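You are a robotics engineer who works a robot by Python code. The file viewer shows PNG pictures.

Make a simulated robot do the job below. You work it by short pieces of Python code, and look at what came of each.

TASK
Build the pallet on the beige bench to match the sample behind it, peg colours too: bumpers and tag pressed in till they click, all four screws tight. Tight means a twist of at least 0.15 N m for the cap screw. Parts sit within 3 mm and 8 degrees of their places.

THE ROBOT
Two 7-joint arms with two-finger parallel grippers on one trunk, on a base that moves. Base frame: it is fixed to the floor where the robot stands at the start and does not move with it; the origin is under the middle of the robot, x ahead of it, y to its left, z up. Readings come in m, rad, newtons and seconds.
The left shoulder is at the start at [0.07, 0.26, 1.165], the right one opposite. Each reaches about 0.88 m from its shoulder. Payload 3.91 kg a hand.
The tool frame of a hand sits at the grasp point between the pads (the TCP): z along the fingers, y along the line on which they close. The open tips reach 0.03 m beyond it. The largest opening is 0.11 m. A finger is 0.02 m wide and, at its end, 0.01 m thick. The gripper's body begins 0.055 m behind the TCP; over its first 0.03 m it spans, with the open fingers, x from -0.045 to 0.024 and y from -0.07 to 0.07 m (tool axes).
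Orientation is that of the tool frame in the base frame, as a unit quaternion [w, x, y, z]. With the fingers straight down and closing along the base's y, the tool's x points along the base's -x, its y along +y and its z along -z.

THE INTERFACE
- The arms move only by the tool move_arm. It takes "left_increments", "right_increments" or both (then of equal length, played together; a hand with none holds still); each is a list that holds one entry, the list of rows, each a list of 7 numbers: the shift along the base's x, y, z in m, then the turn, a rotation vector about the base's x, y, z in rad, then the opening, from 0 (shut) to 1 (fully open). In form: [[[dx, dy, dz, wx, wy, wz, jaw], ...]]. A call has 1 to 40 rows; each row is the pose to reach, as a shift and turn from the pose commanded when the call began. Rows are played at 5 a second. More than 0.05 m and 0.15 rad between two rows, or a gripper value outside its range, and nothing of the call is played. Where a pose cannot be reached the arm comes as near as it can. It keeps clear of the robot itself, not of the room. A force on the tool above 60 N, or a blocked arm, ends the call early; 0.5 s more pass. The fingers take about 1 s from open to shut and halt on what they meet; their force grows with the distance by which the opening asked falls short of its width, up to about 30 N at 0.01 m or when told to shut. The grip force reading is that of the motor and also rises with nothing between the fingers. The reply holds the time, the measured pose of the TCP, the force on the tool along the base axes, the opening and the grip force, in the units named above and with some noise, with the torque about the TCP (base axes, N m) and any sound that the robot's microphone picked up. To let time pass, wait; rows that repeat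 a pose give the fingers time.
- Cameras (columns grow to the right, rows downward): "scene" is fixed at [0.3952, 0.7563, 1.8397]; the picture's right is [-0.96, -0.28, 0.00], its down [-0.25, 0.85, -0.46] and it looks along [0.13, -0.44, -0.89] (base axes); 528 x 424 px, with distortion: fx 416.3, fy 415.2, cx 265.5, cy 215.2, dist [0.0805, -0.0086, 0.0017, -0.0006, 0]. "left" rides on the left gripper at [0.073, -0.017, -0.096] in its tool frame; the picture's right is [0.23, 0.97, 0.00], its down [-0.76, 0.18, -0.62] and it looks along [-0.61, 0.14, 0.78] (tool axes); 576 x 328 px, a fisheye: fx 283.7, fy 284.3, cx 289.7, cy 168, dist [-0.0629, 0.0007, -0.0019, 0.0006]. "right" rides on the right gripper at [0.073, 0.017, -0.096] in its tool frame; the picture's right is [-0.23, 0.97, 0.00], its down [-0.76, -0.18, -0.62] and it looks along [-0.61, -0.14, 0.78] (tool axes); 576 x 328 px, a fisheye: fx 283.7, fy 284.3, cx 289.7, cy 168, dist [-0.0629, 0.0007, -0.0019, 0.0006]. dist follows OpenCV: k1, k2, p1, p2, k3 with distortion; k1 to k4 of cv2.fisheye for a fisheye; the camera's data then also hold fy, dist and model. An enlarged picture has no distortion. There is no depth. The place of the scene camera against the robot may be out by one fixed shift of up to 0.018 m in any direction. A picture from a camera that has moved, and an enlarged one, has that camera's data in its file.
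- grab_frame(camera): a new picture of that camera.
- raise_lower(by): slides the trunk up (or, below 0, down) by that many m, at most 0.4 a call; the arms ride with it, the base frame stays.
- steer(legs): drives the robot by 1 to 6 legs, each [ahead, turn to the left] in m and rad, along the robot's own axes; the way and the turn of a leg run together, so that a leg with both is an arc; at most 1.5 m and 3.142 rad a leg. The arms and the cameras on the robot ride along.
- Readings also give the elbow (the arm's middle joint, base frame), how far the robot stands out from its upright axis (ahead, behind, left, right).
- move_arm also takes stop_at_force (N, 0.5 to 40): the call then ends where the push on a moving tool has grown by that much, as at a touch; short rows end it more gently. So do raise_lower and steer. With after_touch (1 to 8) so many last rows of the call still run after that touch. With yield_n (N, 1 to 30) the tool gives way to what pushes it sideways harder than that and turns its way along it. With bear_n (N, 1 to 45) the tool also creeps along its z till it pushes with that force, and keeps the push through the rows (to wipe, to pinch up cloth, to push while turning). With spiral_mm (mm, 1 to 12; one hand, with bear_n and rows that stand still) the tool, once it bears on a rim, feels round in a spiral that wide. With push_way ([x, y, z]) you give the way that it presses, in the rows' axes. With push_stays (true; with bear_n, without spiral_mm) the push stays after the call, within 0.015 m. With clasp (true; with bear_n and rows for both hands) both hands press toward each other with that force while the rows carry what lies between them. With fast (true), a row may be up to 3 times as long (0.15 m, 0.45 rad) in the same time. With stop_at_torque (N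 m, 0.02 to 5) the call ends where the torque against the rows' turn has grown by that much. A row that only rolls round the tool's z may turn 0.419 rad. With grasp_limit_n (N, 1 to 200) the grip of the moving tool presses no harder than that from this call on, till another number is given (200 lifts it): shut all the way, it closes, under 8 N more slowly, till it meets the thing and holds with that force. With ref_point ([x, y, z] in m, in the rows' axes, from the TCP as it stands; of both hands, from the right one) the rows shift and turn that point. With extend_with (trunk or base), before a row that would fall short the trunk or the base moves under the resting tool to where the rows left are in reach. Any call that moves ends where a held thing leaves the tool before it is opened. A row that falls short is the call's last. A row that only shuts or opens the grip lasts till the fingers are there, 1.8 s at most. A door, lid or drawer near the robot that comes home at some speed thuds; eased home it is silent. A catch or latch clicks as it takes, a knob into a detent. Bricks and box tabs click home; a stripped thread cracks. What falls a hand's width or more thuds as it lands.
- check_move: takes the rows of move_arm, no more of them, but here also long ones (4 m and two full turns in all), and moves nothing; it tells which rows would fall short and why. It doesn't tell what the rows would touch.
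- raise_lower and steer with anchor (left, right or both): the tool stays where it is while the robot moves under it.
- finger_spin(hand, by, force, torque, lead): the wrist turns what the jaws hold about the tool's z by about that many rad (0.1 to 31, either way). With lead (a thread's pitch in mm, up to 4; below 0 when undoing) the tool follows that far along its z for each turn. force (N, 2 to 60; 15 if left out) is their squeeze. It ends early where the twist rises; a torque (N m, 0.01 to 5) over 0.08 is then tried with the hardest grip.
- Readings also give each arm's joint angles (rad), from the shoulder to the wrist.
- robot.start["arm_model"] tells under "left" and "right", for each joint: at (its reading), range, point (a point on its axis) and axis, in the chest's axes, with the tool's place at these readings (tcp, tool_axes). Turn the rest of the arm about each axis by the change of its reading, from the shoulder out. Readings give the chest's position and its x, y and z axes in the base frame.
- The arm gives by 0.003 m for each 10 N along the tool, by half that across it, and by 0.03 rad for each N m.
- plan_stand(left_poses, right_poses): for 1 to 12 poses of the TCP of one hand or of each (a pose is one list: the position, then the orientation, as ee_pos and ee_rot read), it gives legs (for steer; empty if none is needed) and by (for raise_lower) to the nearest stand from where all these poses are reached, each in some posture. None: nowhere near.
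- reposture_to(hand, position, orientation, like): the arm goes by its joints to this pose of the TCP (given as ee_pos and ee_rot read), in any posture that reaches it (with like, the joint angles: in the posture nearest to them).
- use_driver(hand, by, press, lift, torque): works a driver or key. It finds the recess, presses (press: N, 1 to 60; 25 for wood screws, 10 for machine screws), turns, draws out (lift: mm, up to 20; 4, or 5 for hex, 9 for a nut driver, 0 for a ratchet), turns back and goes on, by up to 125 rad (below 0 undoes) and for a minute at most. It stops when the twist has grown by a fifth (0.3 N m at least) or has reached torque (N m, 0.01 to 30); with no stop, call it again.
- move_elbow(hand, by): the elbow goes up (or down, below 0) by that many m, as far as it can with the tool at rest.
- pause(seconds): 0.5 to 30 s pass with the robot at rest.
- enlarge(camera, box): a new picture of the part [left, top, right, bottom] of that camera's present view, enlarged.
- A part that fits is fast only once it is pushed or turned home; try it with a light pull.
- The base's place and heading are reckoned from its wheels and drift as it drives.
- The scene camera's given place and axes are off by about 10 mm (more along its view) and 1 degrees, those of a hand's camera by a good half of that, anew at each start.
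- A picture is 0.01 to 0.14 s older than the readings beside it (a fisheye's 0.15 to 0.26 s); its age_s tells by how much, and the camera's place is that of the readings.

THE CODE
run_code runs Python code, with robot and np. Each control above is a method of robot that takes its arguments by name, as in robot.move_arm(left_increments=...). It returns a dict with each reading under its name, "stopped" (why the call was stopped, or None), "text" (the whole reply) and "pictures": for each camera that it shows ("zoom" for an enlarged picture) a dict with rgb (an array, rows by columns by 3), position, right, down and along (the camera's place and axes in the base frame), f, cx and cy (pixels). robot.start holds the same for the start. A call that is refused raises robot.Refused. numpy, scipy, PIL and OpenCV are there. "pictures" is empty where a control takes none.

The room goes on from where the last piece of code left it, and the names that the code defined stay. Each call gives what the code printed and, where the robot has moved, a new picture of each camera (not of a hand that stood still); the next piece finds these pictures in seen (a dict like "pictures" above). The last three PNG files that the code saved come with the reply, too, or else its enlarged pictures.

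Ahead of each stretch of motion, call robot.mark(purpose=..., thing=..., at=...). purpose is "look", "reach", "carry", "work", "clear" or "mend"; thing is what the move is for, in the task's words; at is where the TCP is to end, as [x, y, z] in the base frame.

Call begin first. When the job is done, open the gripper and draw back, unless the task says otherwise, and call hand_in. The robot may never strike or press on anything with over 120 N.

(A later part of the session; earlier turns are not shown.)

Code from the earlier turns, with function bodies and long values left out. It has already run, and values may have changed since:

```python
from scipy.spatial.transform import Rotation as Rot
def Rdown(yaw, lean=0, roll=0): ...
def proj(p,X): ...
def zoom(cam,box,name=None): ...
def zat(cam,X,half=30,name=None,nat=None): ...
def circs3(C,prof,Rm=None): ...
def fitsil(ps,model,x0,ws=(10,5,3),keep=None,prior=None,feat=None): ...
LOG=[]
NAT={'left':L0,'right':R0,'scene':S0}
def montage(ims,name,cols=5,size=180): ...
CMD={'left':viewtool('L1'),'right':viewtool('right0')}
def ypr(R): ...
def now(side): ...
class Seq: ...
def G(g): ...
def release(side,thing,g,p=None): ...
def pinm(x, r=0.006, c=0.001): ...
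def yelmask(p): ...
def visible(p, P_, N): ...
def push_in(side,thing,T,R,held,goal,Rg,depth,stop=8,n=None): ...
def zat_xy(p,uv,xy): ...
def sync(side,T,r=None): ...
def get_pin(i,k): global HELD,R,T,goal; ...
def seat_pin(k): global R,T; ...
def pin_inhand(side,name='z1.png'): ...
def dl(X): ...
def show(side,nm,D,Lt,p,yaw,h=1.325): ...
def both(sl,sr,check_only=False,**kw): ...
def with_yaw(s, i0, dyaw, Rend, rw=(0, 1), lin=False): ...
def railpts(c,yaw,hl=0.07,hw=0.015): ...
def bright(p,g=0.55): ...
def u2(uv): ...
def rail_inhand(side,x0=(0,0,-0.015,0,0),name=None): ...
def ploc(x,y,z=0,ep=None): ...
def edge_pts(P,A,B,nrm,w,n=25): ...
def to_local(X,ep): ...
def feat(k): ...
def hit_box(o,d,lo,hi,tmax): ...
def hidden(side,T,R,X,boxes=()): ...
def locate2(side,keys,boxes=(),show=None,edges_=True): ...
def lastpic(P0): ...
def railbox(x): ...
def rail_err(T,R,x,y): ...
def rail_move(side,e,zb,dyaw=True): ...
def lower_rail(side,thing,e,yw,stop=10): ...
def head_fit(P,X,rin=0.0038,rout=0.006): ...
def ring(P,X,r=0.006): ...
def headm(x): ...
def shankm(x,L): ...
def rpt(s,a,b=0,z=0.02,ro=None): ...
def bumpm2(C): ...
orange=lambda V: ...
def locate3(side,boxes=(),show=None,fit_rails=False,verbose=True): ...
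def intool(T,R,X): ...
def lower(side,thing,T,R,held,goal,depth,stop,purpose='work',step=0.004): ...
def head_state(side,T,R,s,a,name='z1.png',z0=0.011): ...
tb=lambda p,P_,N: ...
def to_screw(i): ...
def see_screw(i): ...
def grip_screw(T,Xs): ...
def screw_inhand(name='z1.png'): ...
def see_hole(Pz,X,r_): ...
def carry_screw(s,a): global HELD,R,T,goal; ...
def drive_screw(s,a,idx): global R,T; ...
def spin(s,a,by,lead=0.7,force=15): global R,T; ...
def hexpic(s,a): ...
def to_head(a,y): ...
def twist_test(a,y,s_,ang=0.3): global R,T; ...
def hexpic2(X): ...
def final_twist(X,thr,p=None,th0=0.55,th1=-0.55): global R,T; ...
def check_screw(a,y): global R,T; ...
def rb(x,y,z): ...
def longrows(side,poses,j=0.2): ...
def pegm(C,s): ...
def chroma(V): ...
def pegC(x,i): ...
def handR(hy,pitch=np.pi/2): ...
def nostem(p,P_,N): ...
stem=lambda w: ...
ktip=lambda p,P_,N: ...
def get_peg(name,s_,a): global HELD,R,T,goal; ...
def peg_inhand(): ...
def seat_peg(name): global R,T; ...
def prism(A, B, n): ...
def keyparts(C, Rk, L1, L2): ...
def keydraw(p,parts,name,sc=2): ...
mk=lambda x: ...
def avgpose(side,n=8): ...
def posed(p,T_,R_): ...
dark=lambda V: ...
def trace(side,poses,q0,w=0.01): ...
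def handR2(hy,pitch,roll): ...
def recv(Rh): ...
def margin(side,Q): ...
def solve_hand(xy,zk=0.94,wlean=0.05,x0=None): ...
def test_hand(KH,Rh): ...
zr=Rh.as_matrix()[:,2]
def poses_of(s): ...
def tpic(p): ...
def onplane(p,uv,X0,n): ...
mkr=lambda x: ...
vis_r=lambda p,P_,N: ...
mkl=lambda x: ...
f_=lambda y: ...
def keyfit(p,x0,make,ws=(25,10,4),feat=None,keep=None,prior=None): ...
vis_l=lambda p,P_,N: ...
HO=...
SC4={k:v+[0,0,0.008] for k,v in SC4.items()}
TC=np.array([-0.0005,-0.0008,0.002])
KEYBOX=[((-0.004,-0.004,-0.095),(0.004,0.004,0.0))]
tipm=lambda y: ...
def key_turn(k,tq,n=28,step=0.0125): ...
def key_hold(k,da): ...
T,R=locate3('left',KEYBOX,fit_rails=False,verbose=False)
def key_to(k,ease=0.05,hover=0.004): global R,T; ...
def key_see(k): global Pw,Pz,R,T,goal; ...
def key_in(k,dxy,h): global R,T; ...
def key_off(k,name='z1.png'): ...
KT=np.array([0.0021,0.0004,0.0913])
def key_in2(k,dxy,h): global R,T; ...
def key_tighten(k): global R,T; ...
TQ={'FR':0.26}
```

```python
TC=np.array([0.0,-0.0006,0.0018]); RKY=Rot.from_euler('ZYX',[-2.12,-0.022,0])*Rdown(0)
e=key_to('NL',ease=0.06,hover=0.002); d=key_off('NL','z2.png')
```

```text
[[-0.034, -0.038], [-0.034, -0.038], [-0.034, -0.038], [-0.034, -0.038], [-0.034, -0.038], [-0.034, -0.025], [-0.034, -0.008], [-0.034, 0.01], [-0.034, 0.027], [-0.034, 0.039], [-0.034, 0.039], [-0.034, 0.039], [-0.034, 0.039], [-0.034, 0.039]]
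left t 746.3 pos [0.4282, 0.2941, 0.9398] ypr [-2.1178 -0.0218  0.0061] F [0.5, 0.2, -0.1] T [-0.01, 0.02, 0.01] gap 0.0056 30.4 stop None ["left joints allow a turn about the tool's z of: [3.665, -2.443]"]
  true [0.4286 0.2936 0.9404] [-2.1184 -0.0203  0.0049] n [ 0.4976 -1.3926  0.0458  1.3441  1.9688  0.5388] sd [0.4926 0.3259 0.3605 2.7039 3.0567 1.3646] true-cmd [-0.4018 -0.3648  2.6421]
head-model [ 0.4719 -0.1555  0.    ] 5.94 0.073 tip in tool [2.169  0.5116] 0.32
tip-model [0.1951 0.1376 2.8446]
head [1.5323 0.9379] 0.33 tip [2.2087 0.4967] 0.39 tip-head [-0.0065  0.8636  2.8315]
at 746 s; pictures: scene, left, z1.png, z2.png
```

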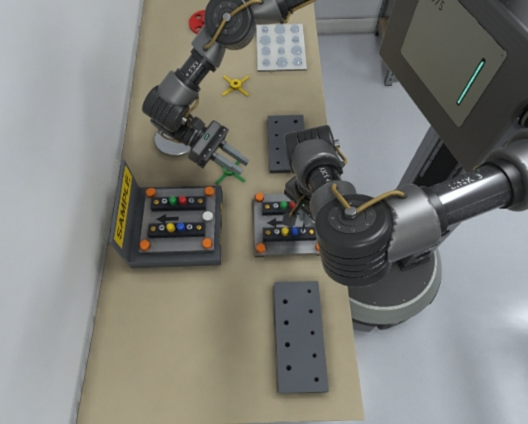

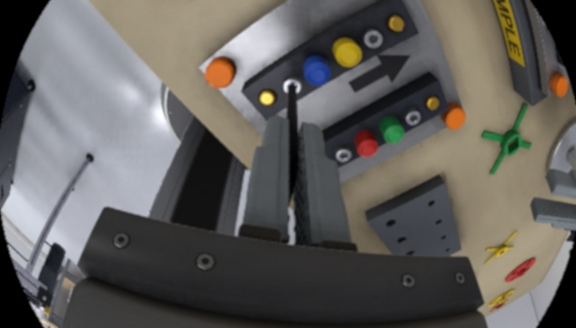

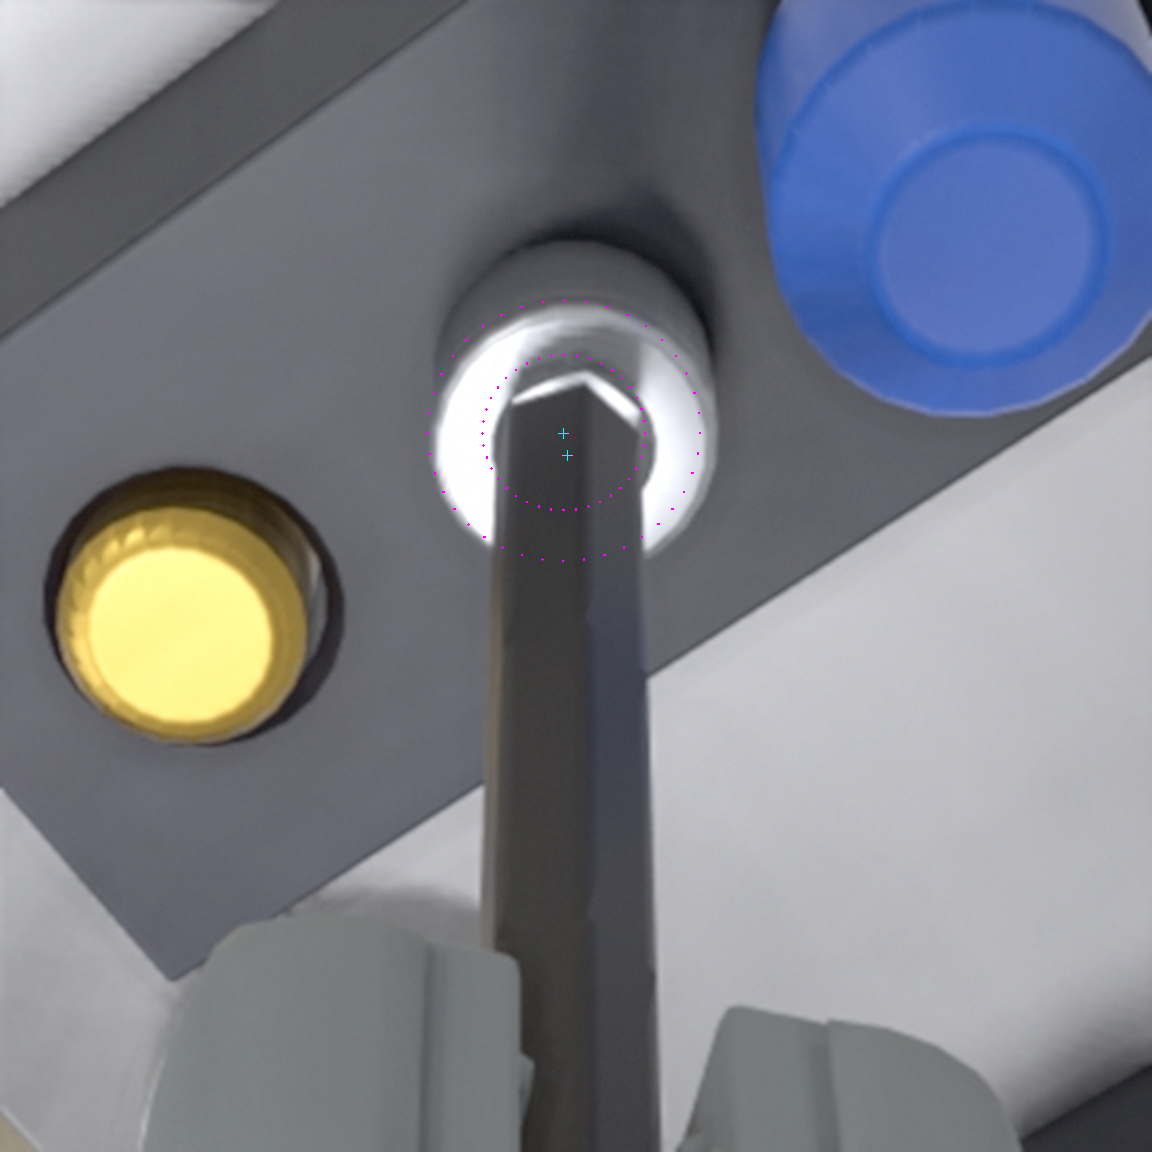

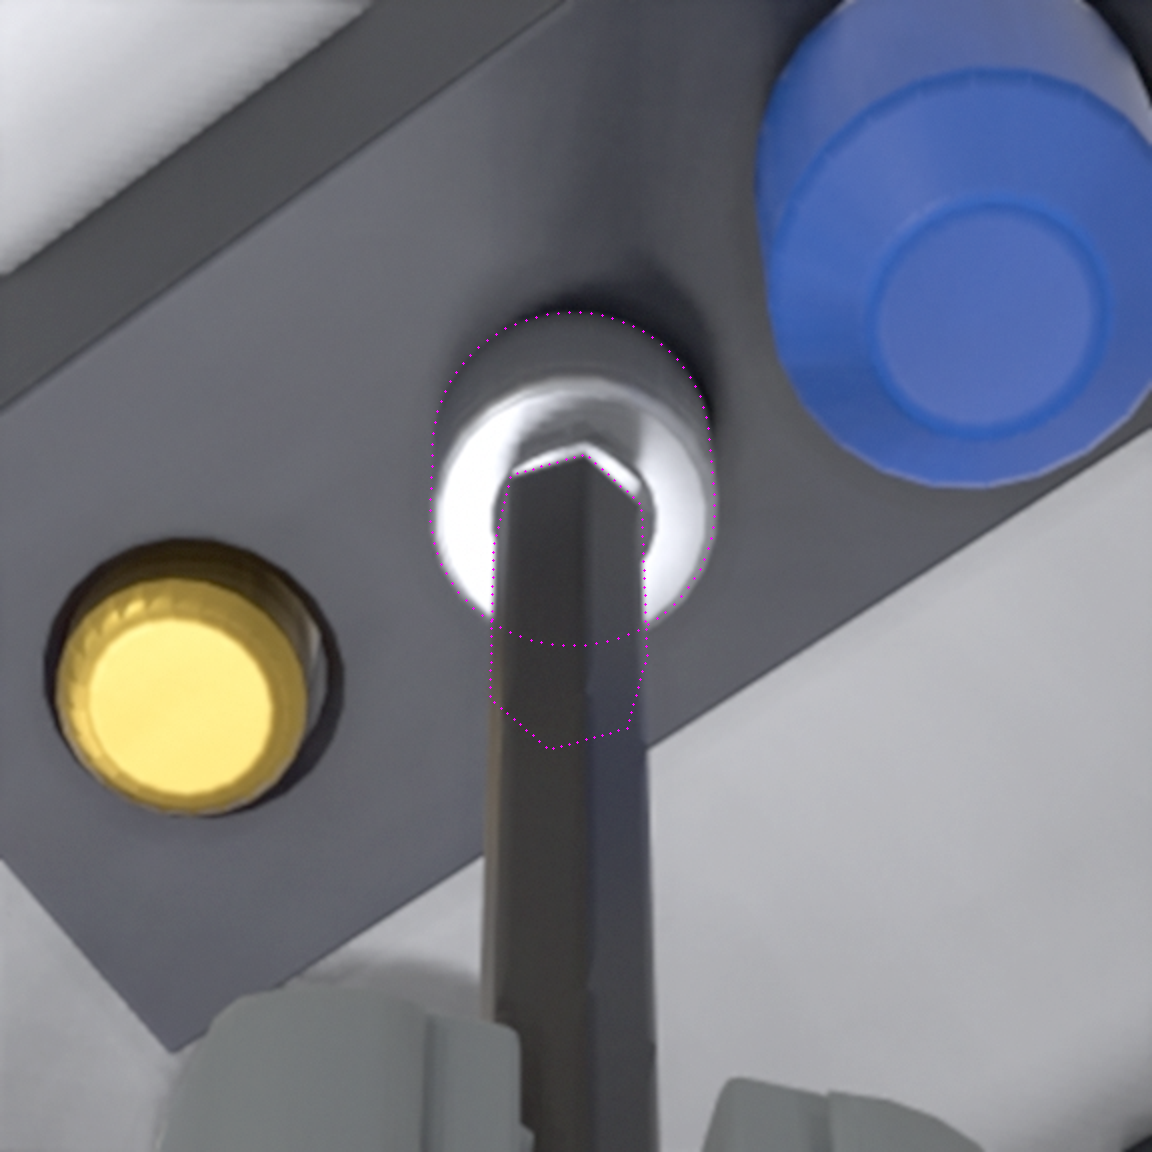

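```python
e=key_in2('NL',[0.0001,-0.0006],0.003)
if e[2]<-0.003: TQ['NL']=key_tighten('NL')
else: d=key_off('NL','z2.png')
```

```text
left t 747.5 pos [0.4275, 0.2932, 0.9325] ypr [-2.1151 -0.0228  0.0078] F [0.0, -0.2, 1.0] T [-0.13, 0.0, 0.0] gap 0.0056 30.0 stop None ["left joints allow a turn about the tool's z of: [3.665, -2.443]"]
  true [0.4287 0.2929 0.9347] [-2.118  -0.0238  0.006 ] n [-0.4223 -0.2868  0.6881  1.6143  2.0287  0.0487] sd [0.4861 0.3289 0.3591 2.8895 3.0991 1.3939] true-cmd [ 0.0672 -0.6782  3.6439]
tip [ 0.149  -0.8674 -2.8099]
head [2.265  0.3987] 0.53 tip [2.1621 0.4683] 0.72 tip-head [-0.0145 -0.1904 -2.8246]
at 748 s; pictures: scene, left, z1.png, z2.png
```

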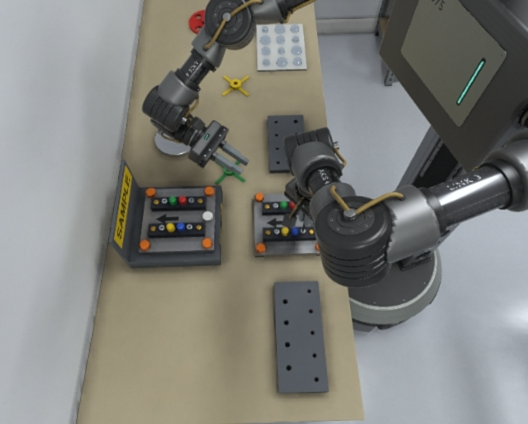

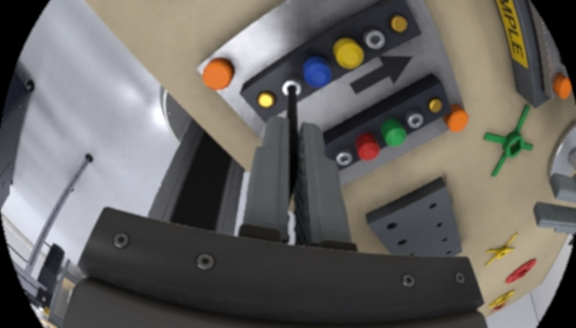

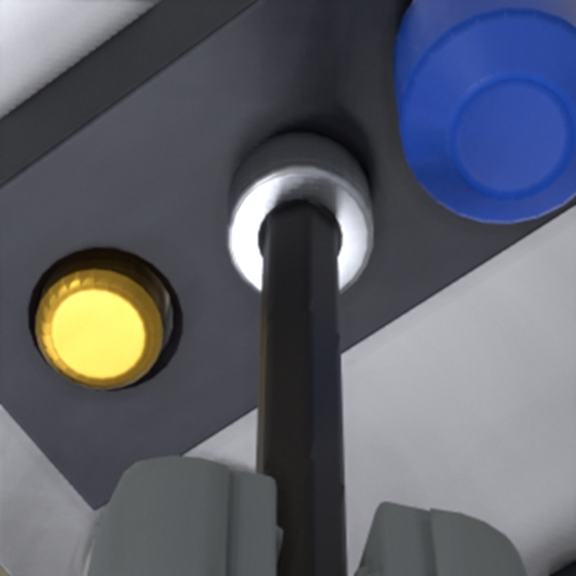

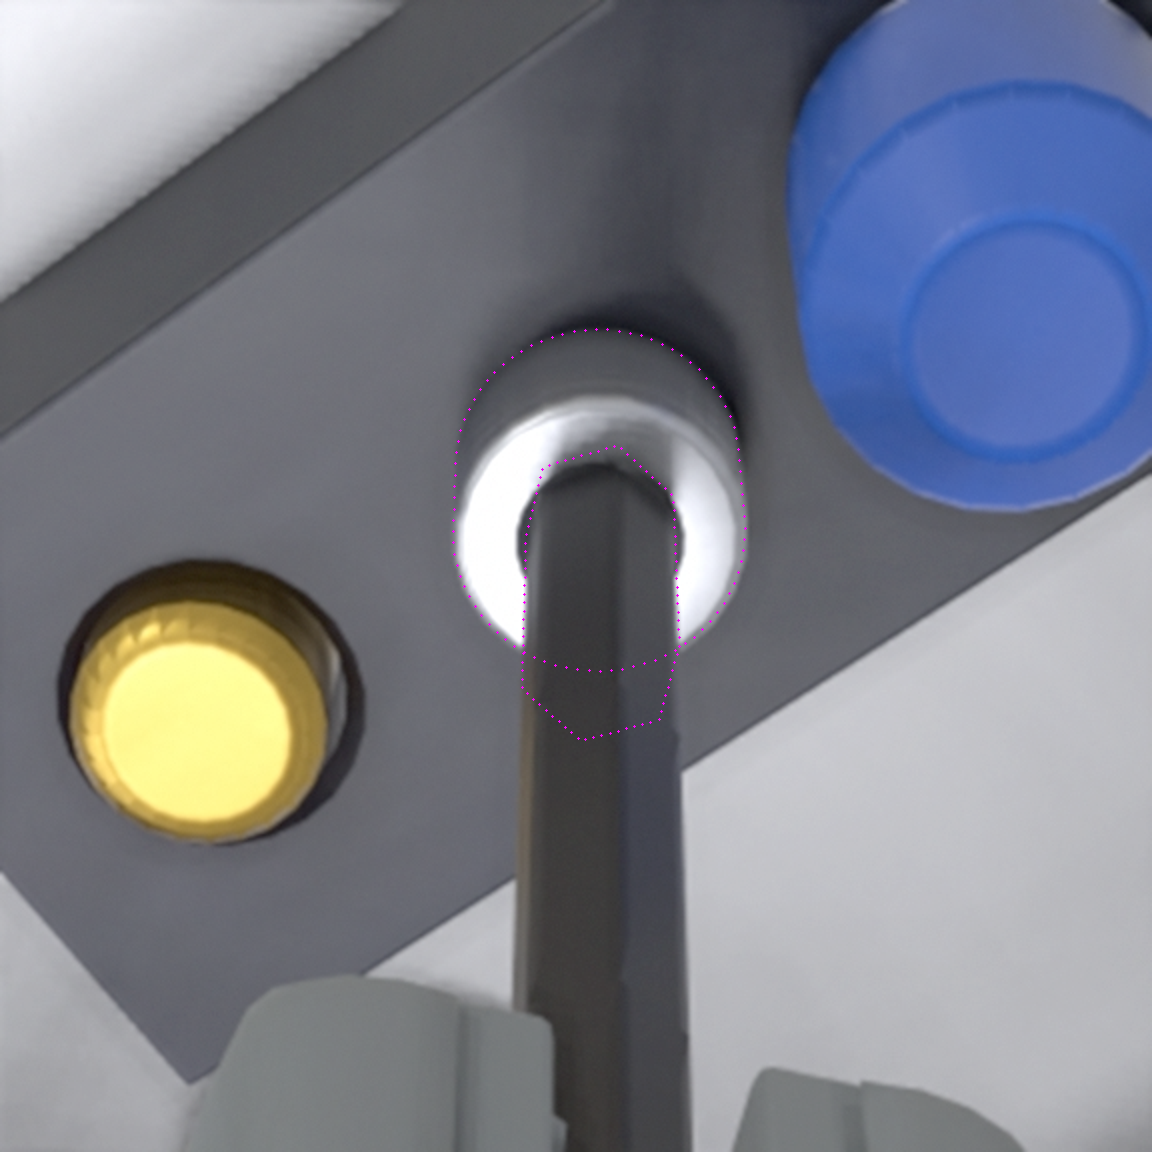

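```python
T=T-[0,0,0.0015]
TQ['NL']=key_tighten('NL'); assert TQ['NL']>0.2
e=key_to('FL',ease=0.06,hover=0.002); d=key_off('FL','z2.png')
```

```text
left t 749.2 pos [0.4296, 0.2941, 0.9328] ypr [-2.1696 -0.0233  0.0013] F [-0.4, -0.7, 0.6] T [-0.04, 0.06, 0.12] gap 0.0057 30.3 stop stopped in row 5 (left hand): the torque grew by the amount asked; the commanded pose is now the measured one ["left joints allow a turn about the tool's z of: [3.665, -2.443]", 'stopped in row 5 (left hand): the torque grew by the amount asked; the commanded pose is now the measured one']
left t 749.9 pos [0.4298, 0.294, 0.9328] ypr [-2.1785 -0.0241 -0.0013] F [0.2, -0.9, 0.0] T [0.03, 0.07, 0.27] gap 0.0057 30.0 stop None ["left joints allow a turn about the tool's z of: [3.665, -2.443]"]
  true [0.4297 0.2927 0.933 ] [-2.1783 -0.0262 -0.0044] n [ 0.1408 -1.6838 -0.1232  0.6697  1.2982 -0.5708] sd [0.4095 0.2716 0.3031 2.3568 2.5947 1.2566] true-cmd [ 1.0847 -0.9438  1.8772]
turned [-0.0603 -0.0024 -0.0104] steady twist 0.27
[[-0.034, 0.038], [-0.034, 0.038], [-0.034, 0.038], [-0.034, 0.038], [-0.033, 0.038], [-0.022, 0.038], [-0.007, 0.038], [0.01, 0.038], [0.025, 0.039], [0.034, 0.039], [0.034, 0.039], [0.034, 0.039], [0.034, 0.039], [0.034, 0.039]]
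left t 753.1 pos [0.493, 0.3143, 0.9387] ypr [-2.1223 -0.0195  0.0143] F [0.2, -0.4, -0.1] T [0.01, 0.02, 0.01] gap 0.0056 29.9 stop None ["left joints allow a turn about the tool's z of: [3.665, -2.618]"]
  true [0.4932 0.3144 0.9386] [-2.1211 -0.0196  0.0124] n [-0.8077 -1.8182 -0.6509  1.0127  2.2674  2.48  ] sd [0.6109 0.3398 0.2622 2.5531 3.2875 2.009 ] true-cmd [-0.7127  0.2747  0.8963]
head-model [ 0.3315 -0.2464  0.    ] 6.02 0.048 tip in tool [2.132  0.4604] 0.39
tip-model [0.4374 0.467  1.1089]
head [0.9503 0.7513] 0.36 tip [2.1691 0.4637] 0.47 tip-head [0.3917 1.2149 1.0915]
at 753 s; pictures: scene, left, z1.png, z2.png
```

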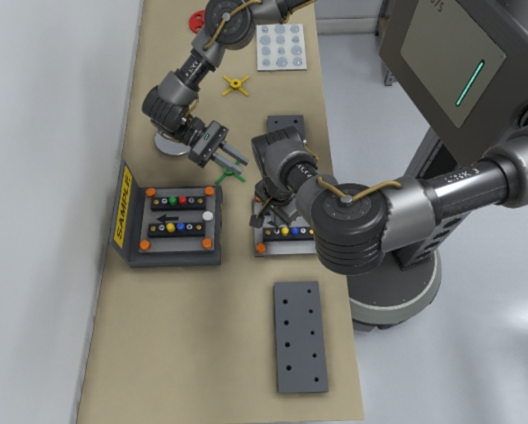

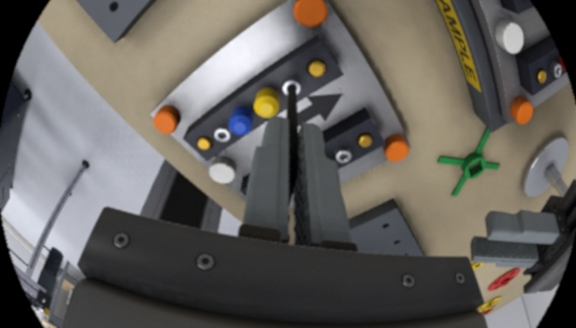

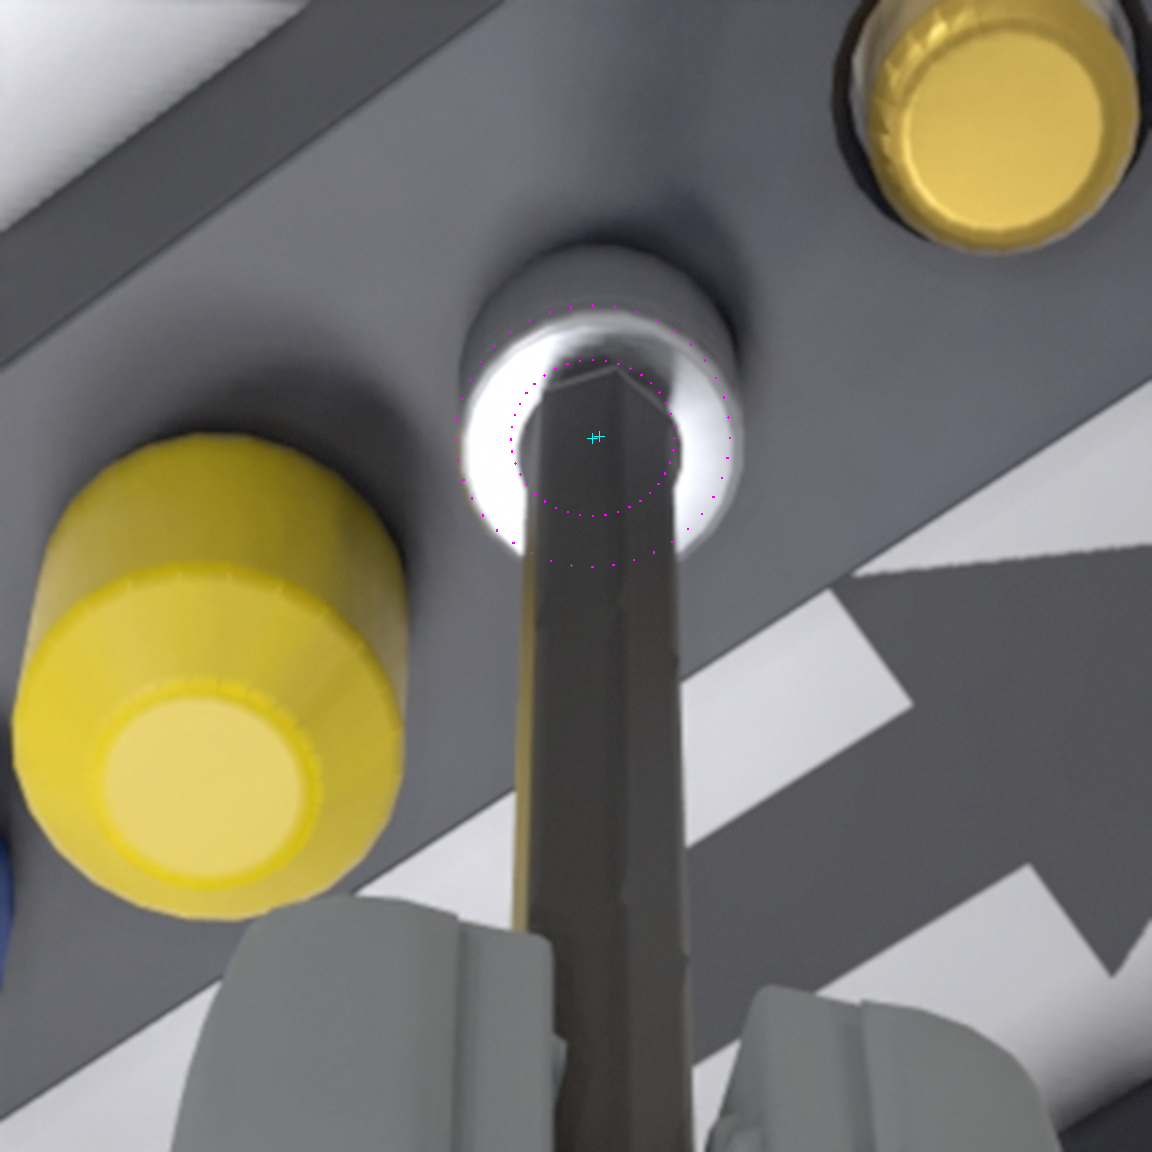

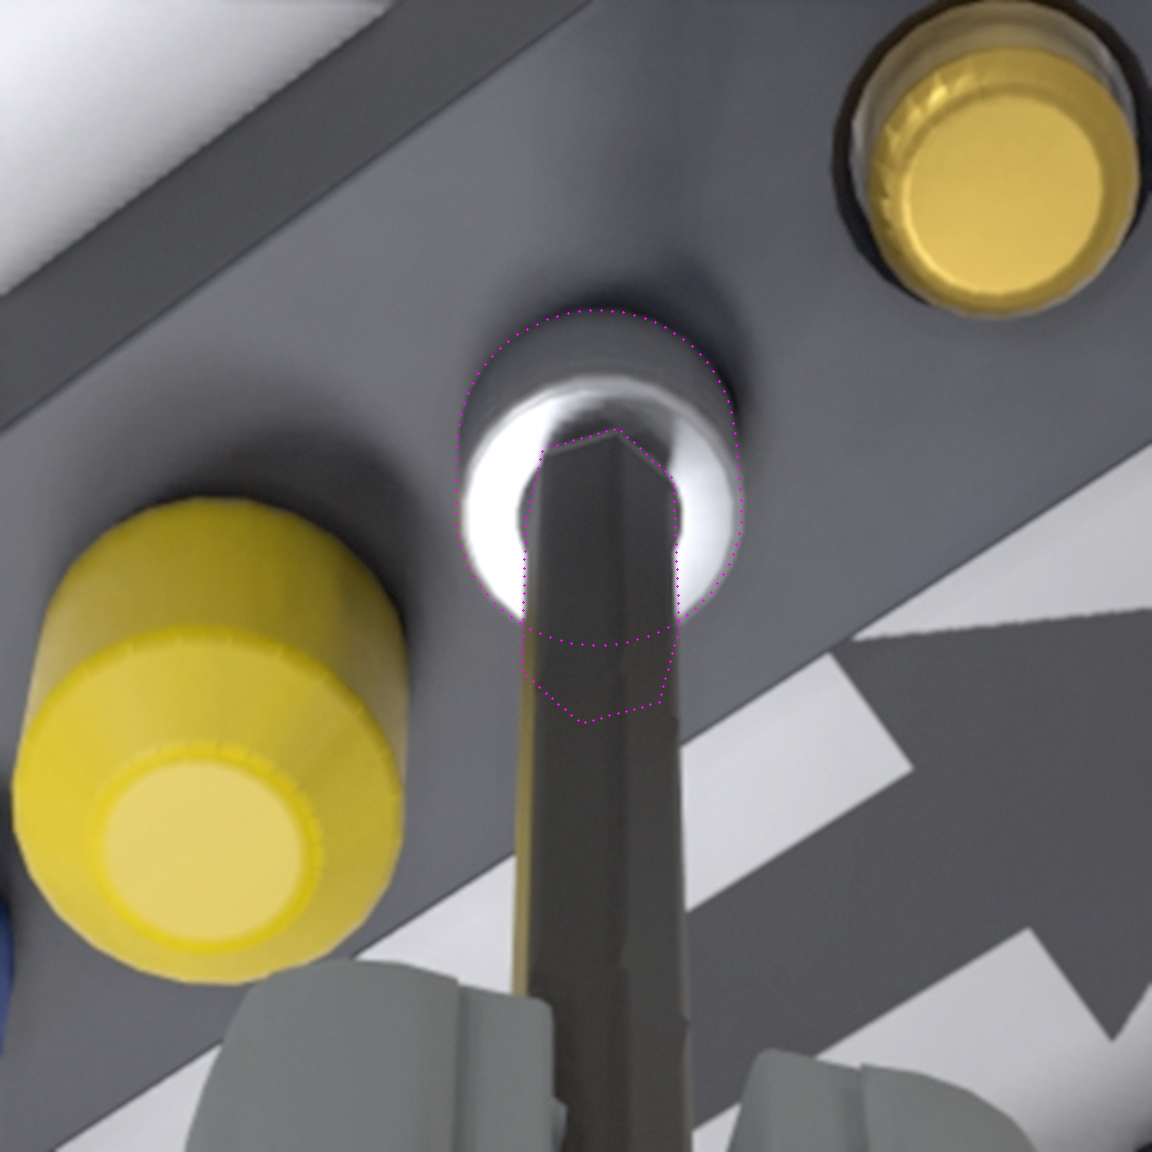

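```python
e=key_in2('FL',[-0.0003,-0.001],0.0012)
if not LOG[-1]['stopped'] and e[2]<-0.002: TQ['FL']=key_tighten('FL')
else: d=key_off('FL','z2.png')
print(TQ)
```

```text
left t 754.4 pos [0.4933, 0.3129, 0.9352] ypr [-2.1223 -0.015   0.0145] F [0.6, 0.6, 3.2] T [0.04, -0.11, 0.01] gap 0.0056 30.3 stop None ["left joints allow a turn about the tool's z of: [3.665, -2.618]"]
  true [0.4929 0.3127 0.9358] [-2.1216 -0.0157  0.0126] n [ 0.3606 -1.4417  0.9329  0.314   1.0602  1.6241] sd [0.4601 0.3001 0.246  2.2945 2.4884 1.6668] true-cmd [-0.016  -1.2658  4.6787]
tip [ 0.2474 -0.9045 -1.7105]
head [2.2338 0.059 ] 0.82 tip [2.2584 0.461 ] 0.89 tip-head [ 0.3597 -0.2239 -1.7238]
{'FR': 0.26, 'NR': 0.29, 'NL': 0.27}
at 754 s; pictures: scene, left, z1.png, z2.png
```

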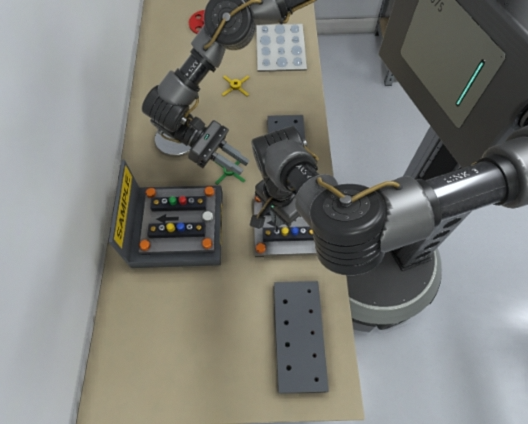

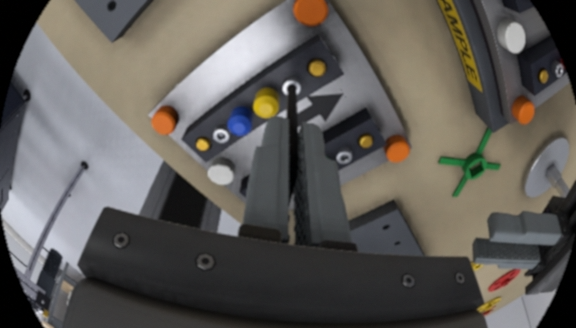

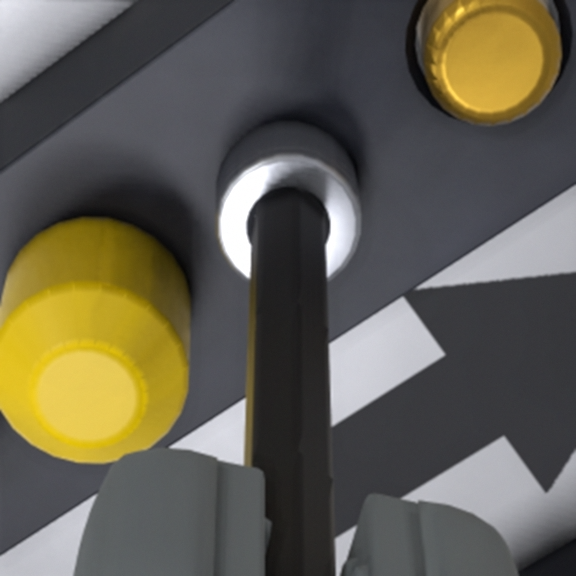

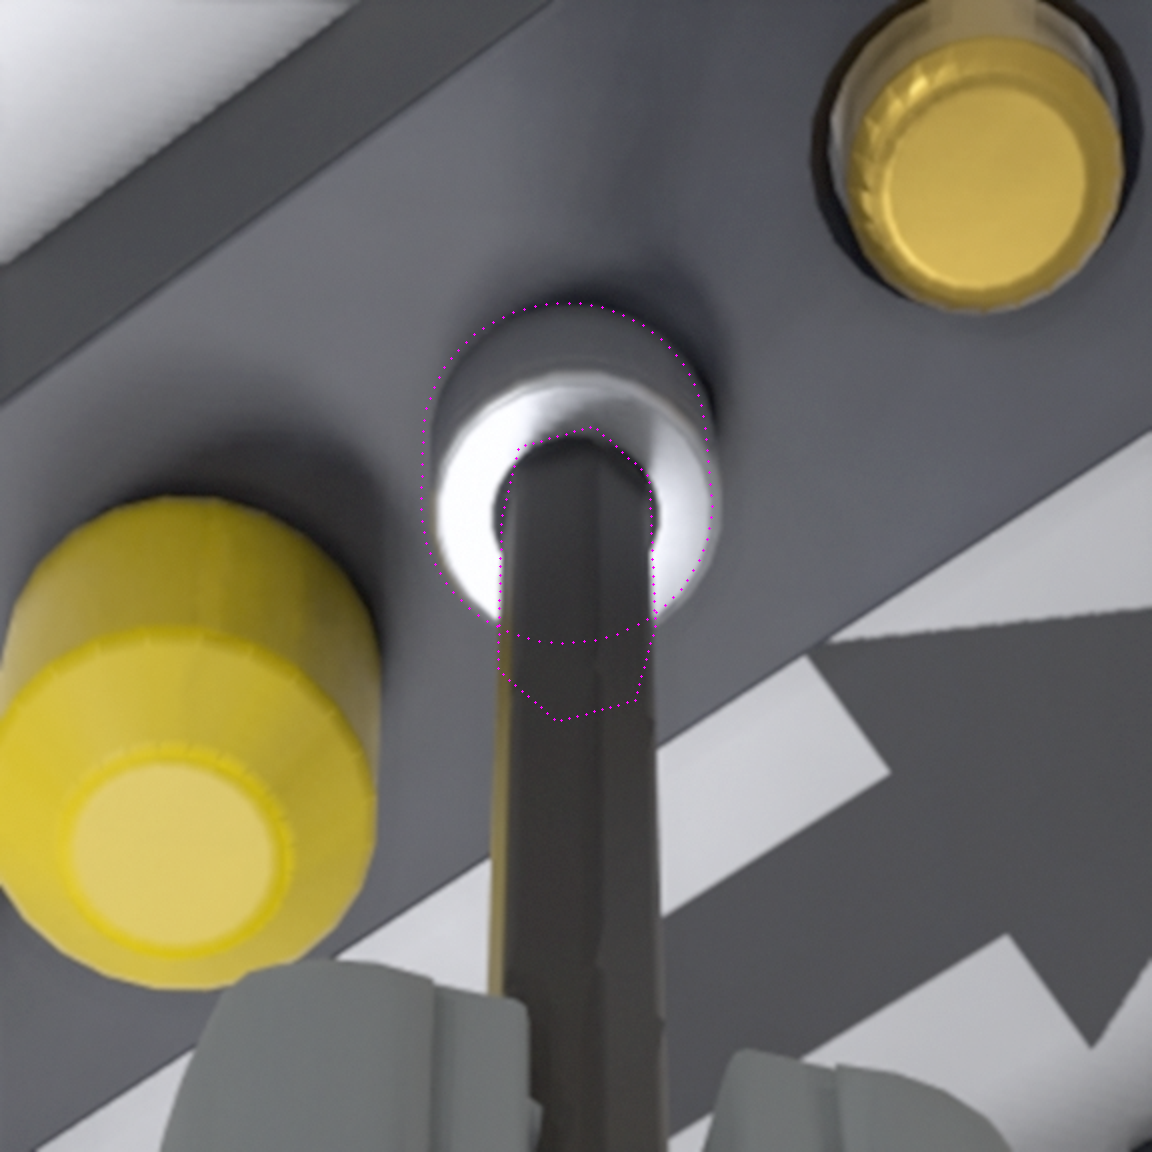

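```python
p=CMD['left'][0].copy()
r=Seq('left').row(p+[0.0004,0.00015,0]).row(p+[0.0005,0.0002,-0.0012]).row().row().go(stop_at_force=6)
T,R=locate3('left',KEYBOX,fit_rails=False,verbose=False); e=T+R.apply(KT)-SC4['FL']; print('tip',e*1e3)
if e[2]<-0.003: TQ['FL']=key_tighten('FL')
print(TQ)
```

```text
left t 755.3 pos [0.4925, 0.3139, 0.9333] ypr [-2.1223 -0.0202  0.0116] F [-0.8, 0.1, 3.3] T [0.0, 0.04, 0.06] gap 0.0056 30.5 stop None ["left joints allow a turn about the tool's z of: [3.665, -2.618]"]
  true [0.4932 0.3131 0.934 ] [-2.1217 -0.0205  0.0108] n [ 1.2967 -0.2576  0.5805  0.787   1.2179  1.0153] sd [0.4769 0.3125 0.2483 2.4188 2.5878 1.7284] true-cmd [-0.2037 -1.1315  4.0773]
tip [ 0.1976 -0.8543 -3.5165]
left t 756.8 pos [0.4929, 0.3136, 0.9331] ypr [-2.1634 -0.0207  0.0048] F [-0.1, -0.1, 0.8] T [-0.02, 0.0, 0.11] gap 0.0057 30.1 stop stopped in row 4 (left hand): the torque grew by the amount asked; the commanded pose is now the measured one ["left joints allow a turn about the tool's z of: [3.665, -2.618]", 'stopped in row 4 (left hand): the torque grew by the amount asked; the commanded pose is now the measured one']
left t 757.9 pos [0.4926, 0.3135, 0.9331] ypr [-2.1786 -0.0171  0.0069] F [0.0, 0.0, -0.7] T [-0.01, 0.14, 0.28] gap 0.0057 30.2 stop None ["left joints allow a turn about the tool's z of: [3.491, -2.618]"]
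  true [0.4931 0.3124 0.9334] [-2.1707 -0.0175  0.0038] n [-1.0444 -0.9102  1.5546  0.9055  2.607   5.9033] sd [0.6232 0.3242 0.2527 2.5154 3.4855 2.0896] true-cmd [-0.3121 -1.7947  3.4694]
turned [-0.0491  0.003  -0.007 ] steady twist 0.28
{'FR': 0.26, 'NR': 0.29, 'NL': 0.27, 'FL': 0.28}
at 758 s; pictures: scene, left, z1.png
```

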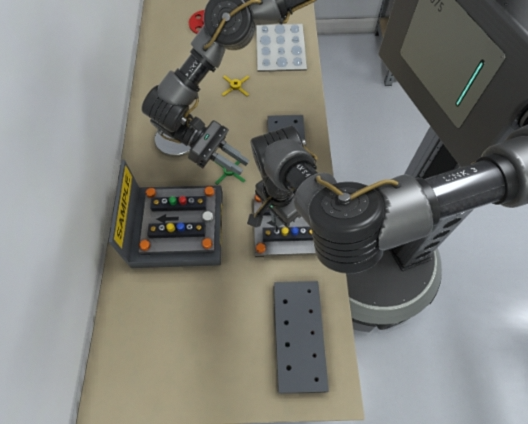

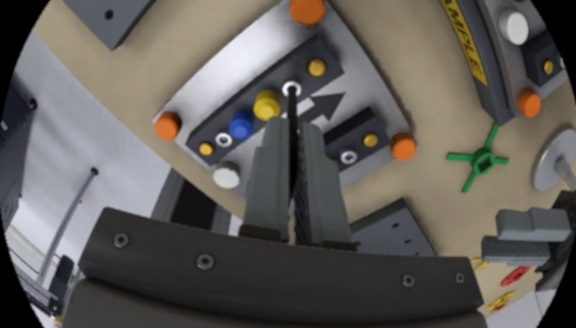

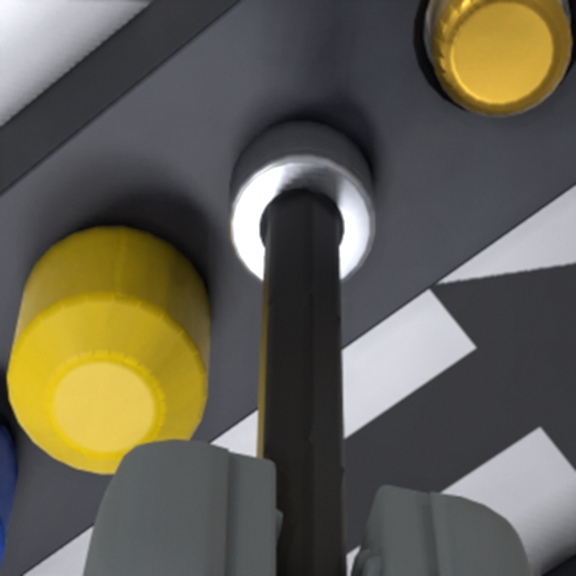

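```python
CMD['left']=(T-TC,Rot.from_euler('z',-0.008)*R)
tip=T+R.apply(KT); ease=0.042; R1=Rot.from_euler('z',ease)*CMD['left'][1]; p1=tip-(Rot.from_euler('z',ease)*R).apply(KT)-TC
tg=HO['pl']; Rt=HO['Rl_']*Rot.from_euler('y',-0.02)
s=Seq('left').row(p1,R1).row(p1+[0,0,0.003]).row(p1+[0,0,0.009])
s.path([p1+[0,0,0.05],tg+0.04*zr,tg],Rt,rad=0.02,n=13,rw=(0.1,0.7)).row().row()
for b,Rb in poses_of(s): print((b+TC+Rb.apply(KT)).round(3),(HO['Rr_'].inv().apply(b+Rb.apply([0,0,0.06])-HO['Tr'])*1e3).round(0))
robot.mark(purpose='carry',thing='hex key for the screws',at=tg.tolist())
r=s.go()
Tr,Rr_=now('right'); Tl,Rl_=now('left'); print('vs hand-over',HO['Rl_'].inv().apply(Tl-HO['Tl'])*1e3,(HO['Rl_'].inv()*Rl_).as_rotvec())
Pa=zoom('right',[175,0,355,180]); Pb=zoom('left',[205,60,375,230])
montage([HO['Pa']['rgb'],Pa['rgb'],HO['Pb']['rgb'],Pb['rgb']],'z1.png',2,576)
```

```text
[0.494 0.312 0.842] [-22.  79. 179.]
[0.494 0.312 0.845] [-19.  79. 178.]
[0.494 0.312 0.851] [-14.  79. 176.]
[0.494 0.312 0.854] [-11.  80. 175.]
[0.495 0.312 0.863] [ -2.  80. 172.]
[0.498 0.311 0.876] [  9.  80. 166.]
[0.507 0.303 0.89 ] [ 20.  74. 152.]
[0.523 0.286 0.893] [ 17.  61. 135.]
[0.54  0.268 0.894] [ 12.  46. 117.]
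[0.556 0.25  0.895] [ 7. 32. 99.]
[0.571 0.232 0.896] [ 2. 17. 83.]
[0.585 0.217 0.898] [-1.  5. 67.]
[0.6   0.209 0.902] [-3.  1. 51.]
[0.612 0.207 0.906] [-3.  1. 38.]
[0.62  0.205 0.909] [-3.  1. 29.]
[0.623 0.204 0.91 ] [-3.  1. 26.]
[0.623 0.204 0.91 ] [-3.  1. 26.]
[0.623 0.204 0.91 ] [-3.  1. 26.]
left t 761.6 pos [0.5926, 0.2073, 0.9963] ypr [-1.7869  0.0137  0.3358] F [0.4, -0.3, 0.3] T [0.03, -0.01, -0.03] gap 0.0056 30.1 stop None ["left joints allow a turn about the tool's z of: [3.491, -2.269]"]
right now [0.6358 0.1986 0.949 ] [-0.0977  1.2327  0.1143] minus cmd [ 0.3822 -1.7646  0.0441] [-3.4834 -2.3533 -6.6215]
left now [0.5939 0.208  0.9958] [-1.7883  0.013   0.3378] minus cmd [1.2133 0.3386 1.54  ] [-3.6099 -5.0274 -8.0919]
vs hand-over [-0.623   0.6783  0.9792] [-0.0059 -0.025   0.0067]
at 762 s; pictures: scene, left, z1.png
```

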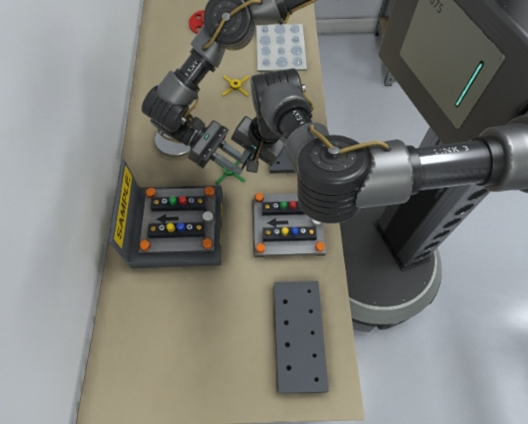

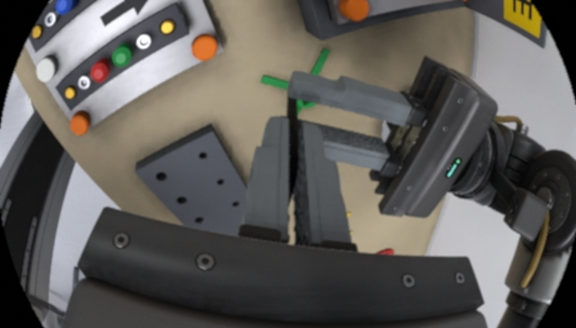

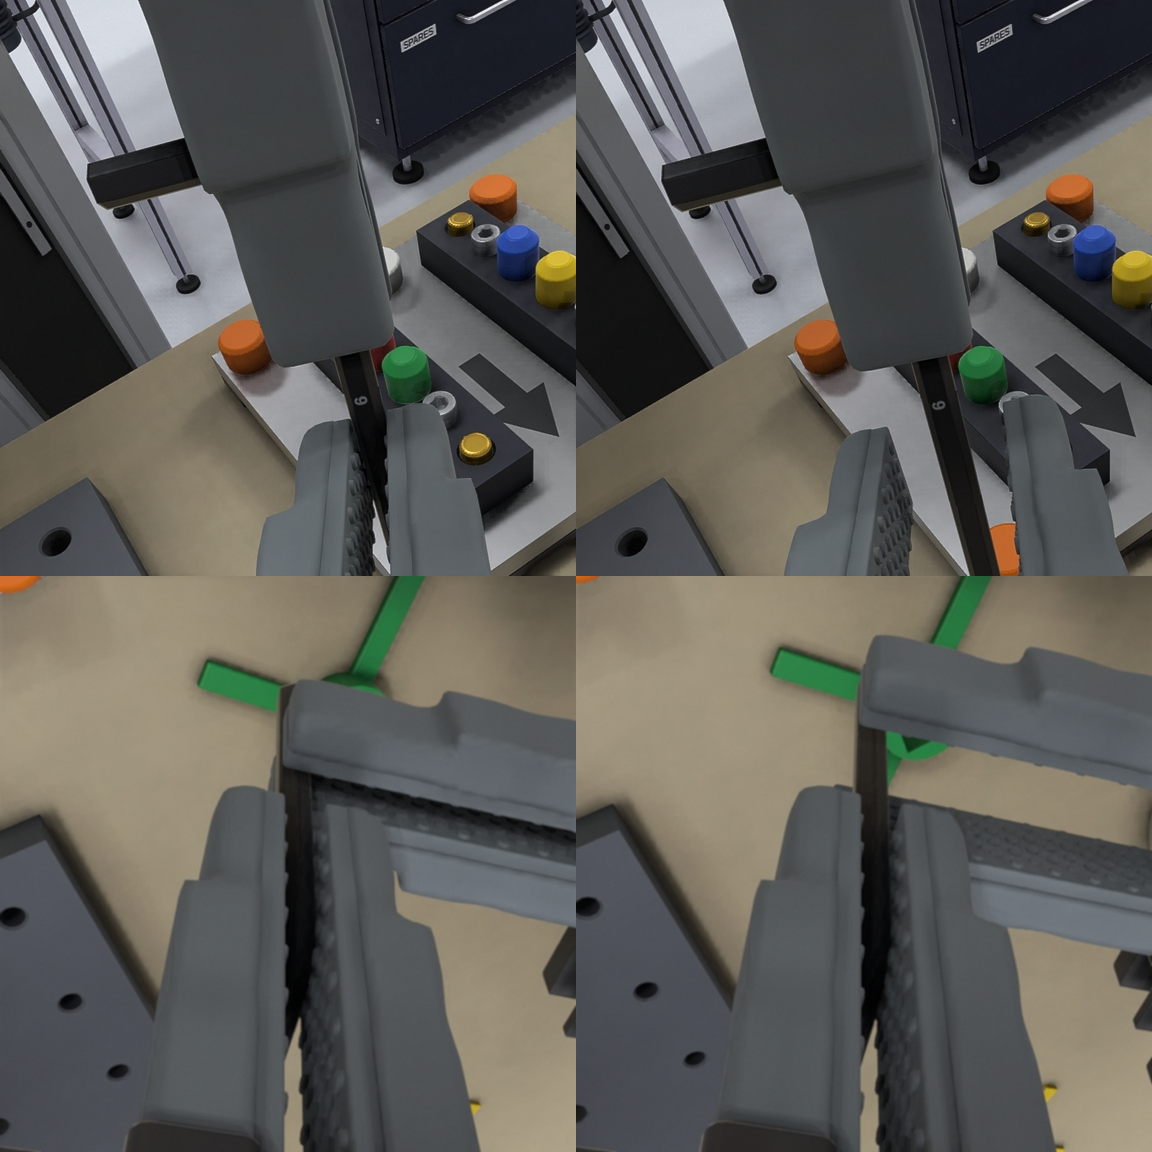

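```python
robot.mark(purpose='reach',thing='hex key for the screws',at=CMD['right'][0].tolist())
r=Seq('right').row(j=0).row().go(); print(r['left_contact_force'],r['left_torque'])
assert 0.0045<r['right_finger_gap']<0.007
r=release('left','hex key for the screws',0.026)
Pa=zoom('right',[175,0,355,180]); Pb=zoom('left',[205,60,375,230])
montage([HO['Pa']['rgb'],Pa['rgb'],HO['Pb']['rgb'],Pb['rgb']],'z1.png',2,576)
```

```text
right t 762.4 pos [0.637, 0.2002, 0.9483] ypr [-0.1014  1.2342  0.1098] F [-1.0, 0.8, 0.0] T [-0.02, 0.01, -0.04] gap 0.0057 29.8 stop None ["right joints allow a turn about the tool's z of: [0.349, -6.283]"]
[-0.4, 0.1, 0.2] [0.01, 0.03, 0.03]
left t 763.0 pos [0.5927, 0.2075, 0.9961] ypr [-1.7871  0.0125  0.3374] F [-0.3, 0.0, 0.8] T [0.01, 0.01, -0.03] gap 0.0255 0.0 stop None ["left joints allow a turn about the tool's z of: [3.491, -2.269]"]
at 763 s; pictures: scene, right, left, z1.png
```

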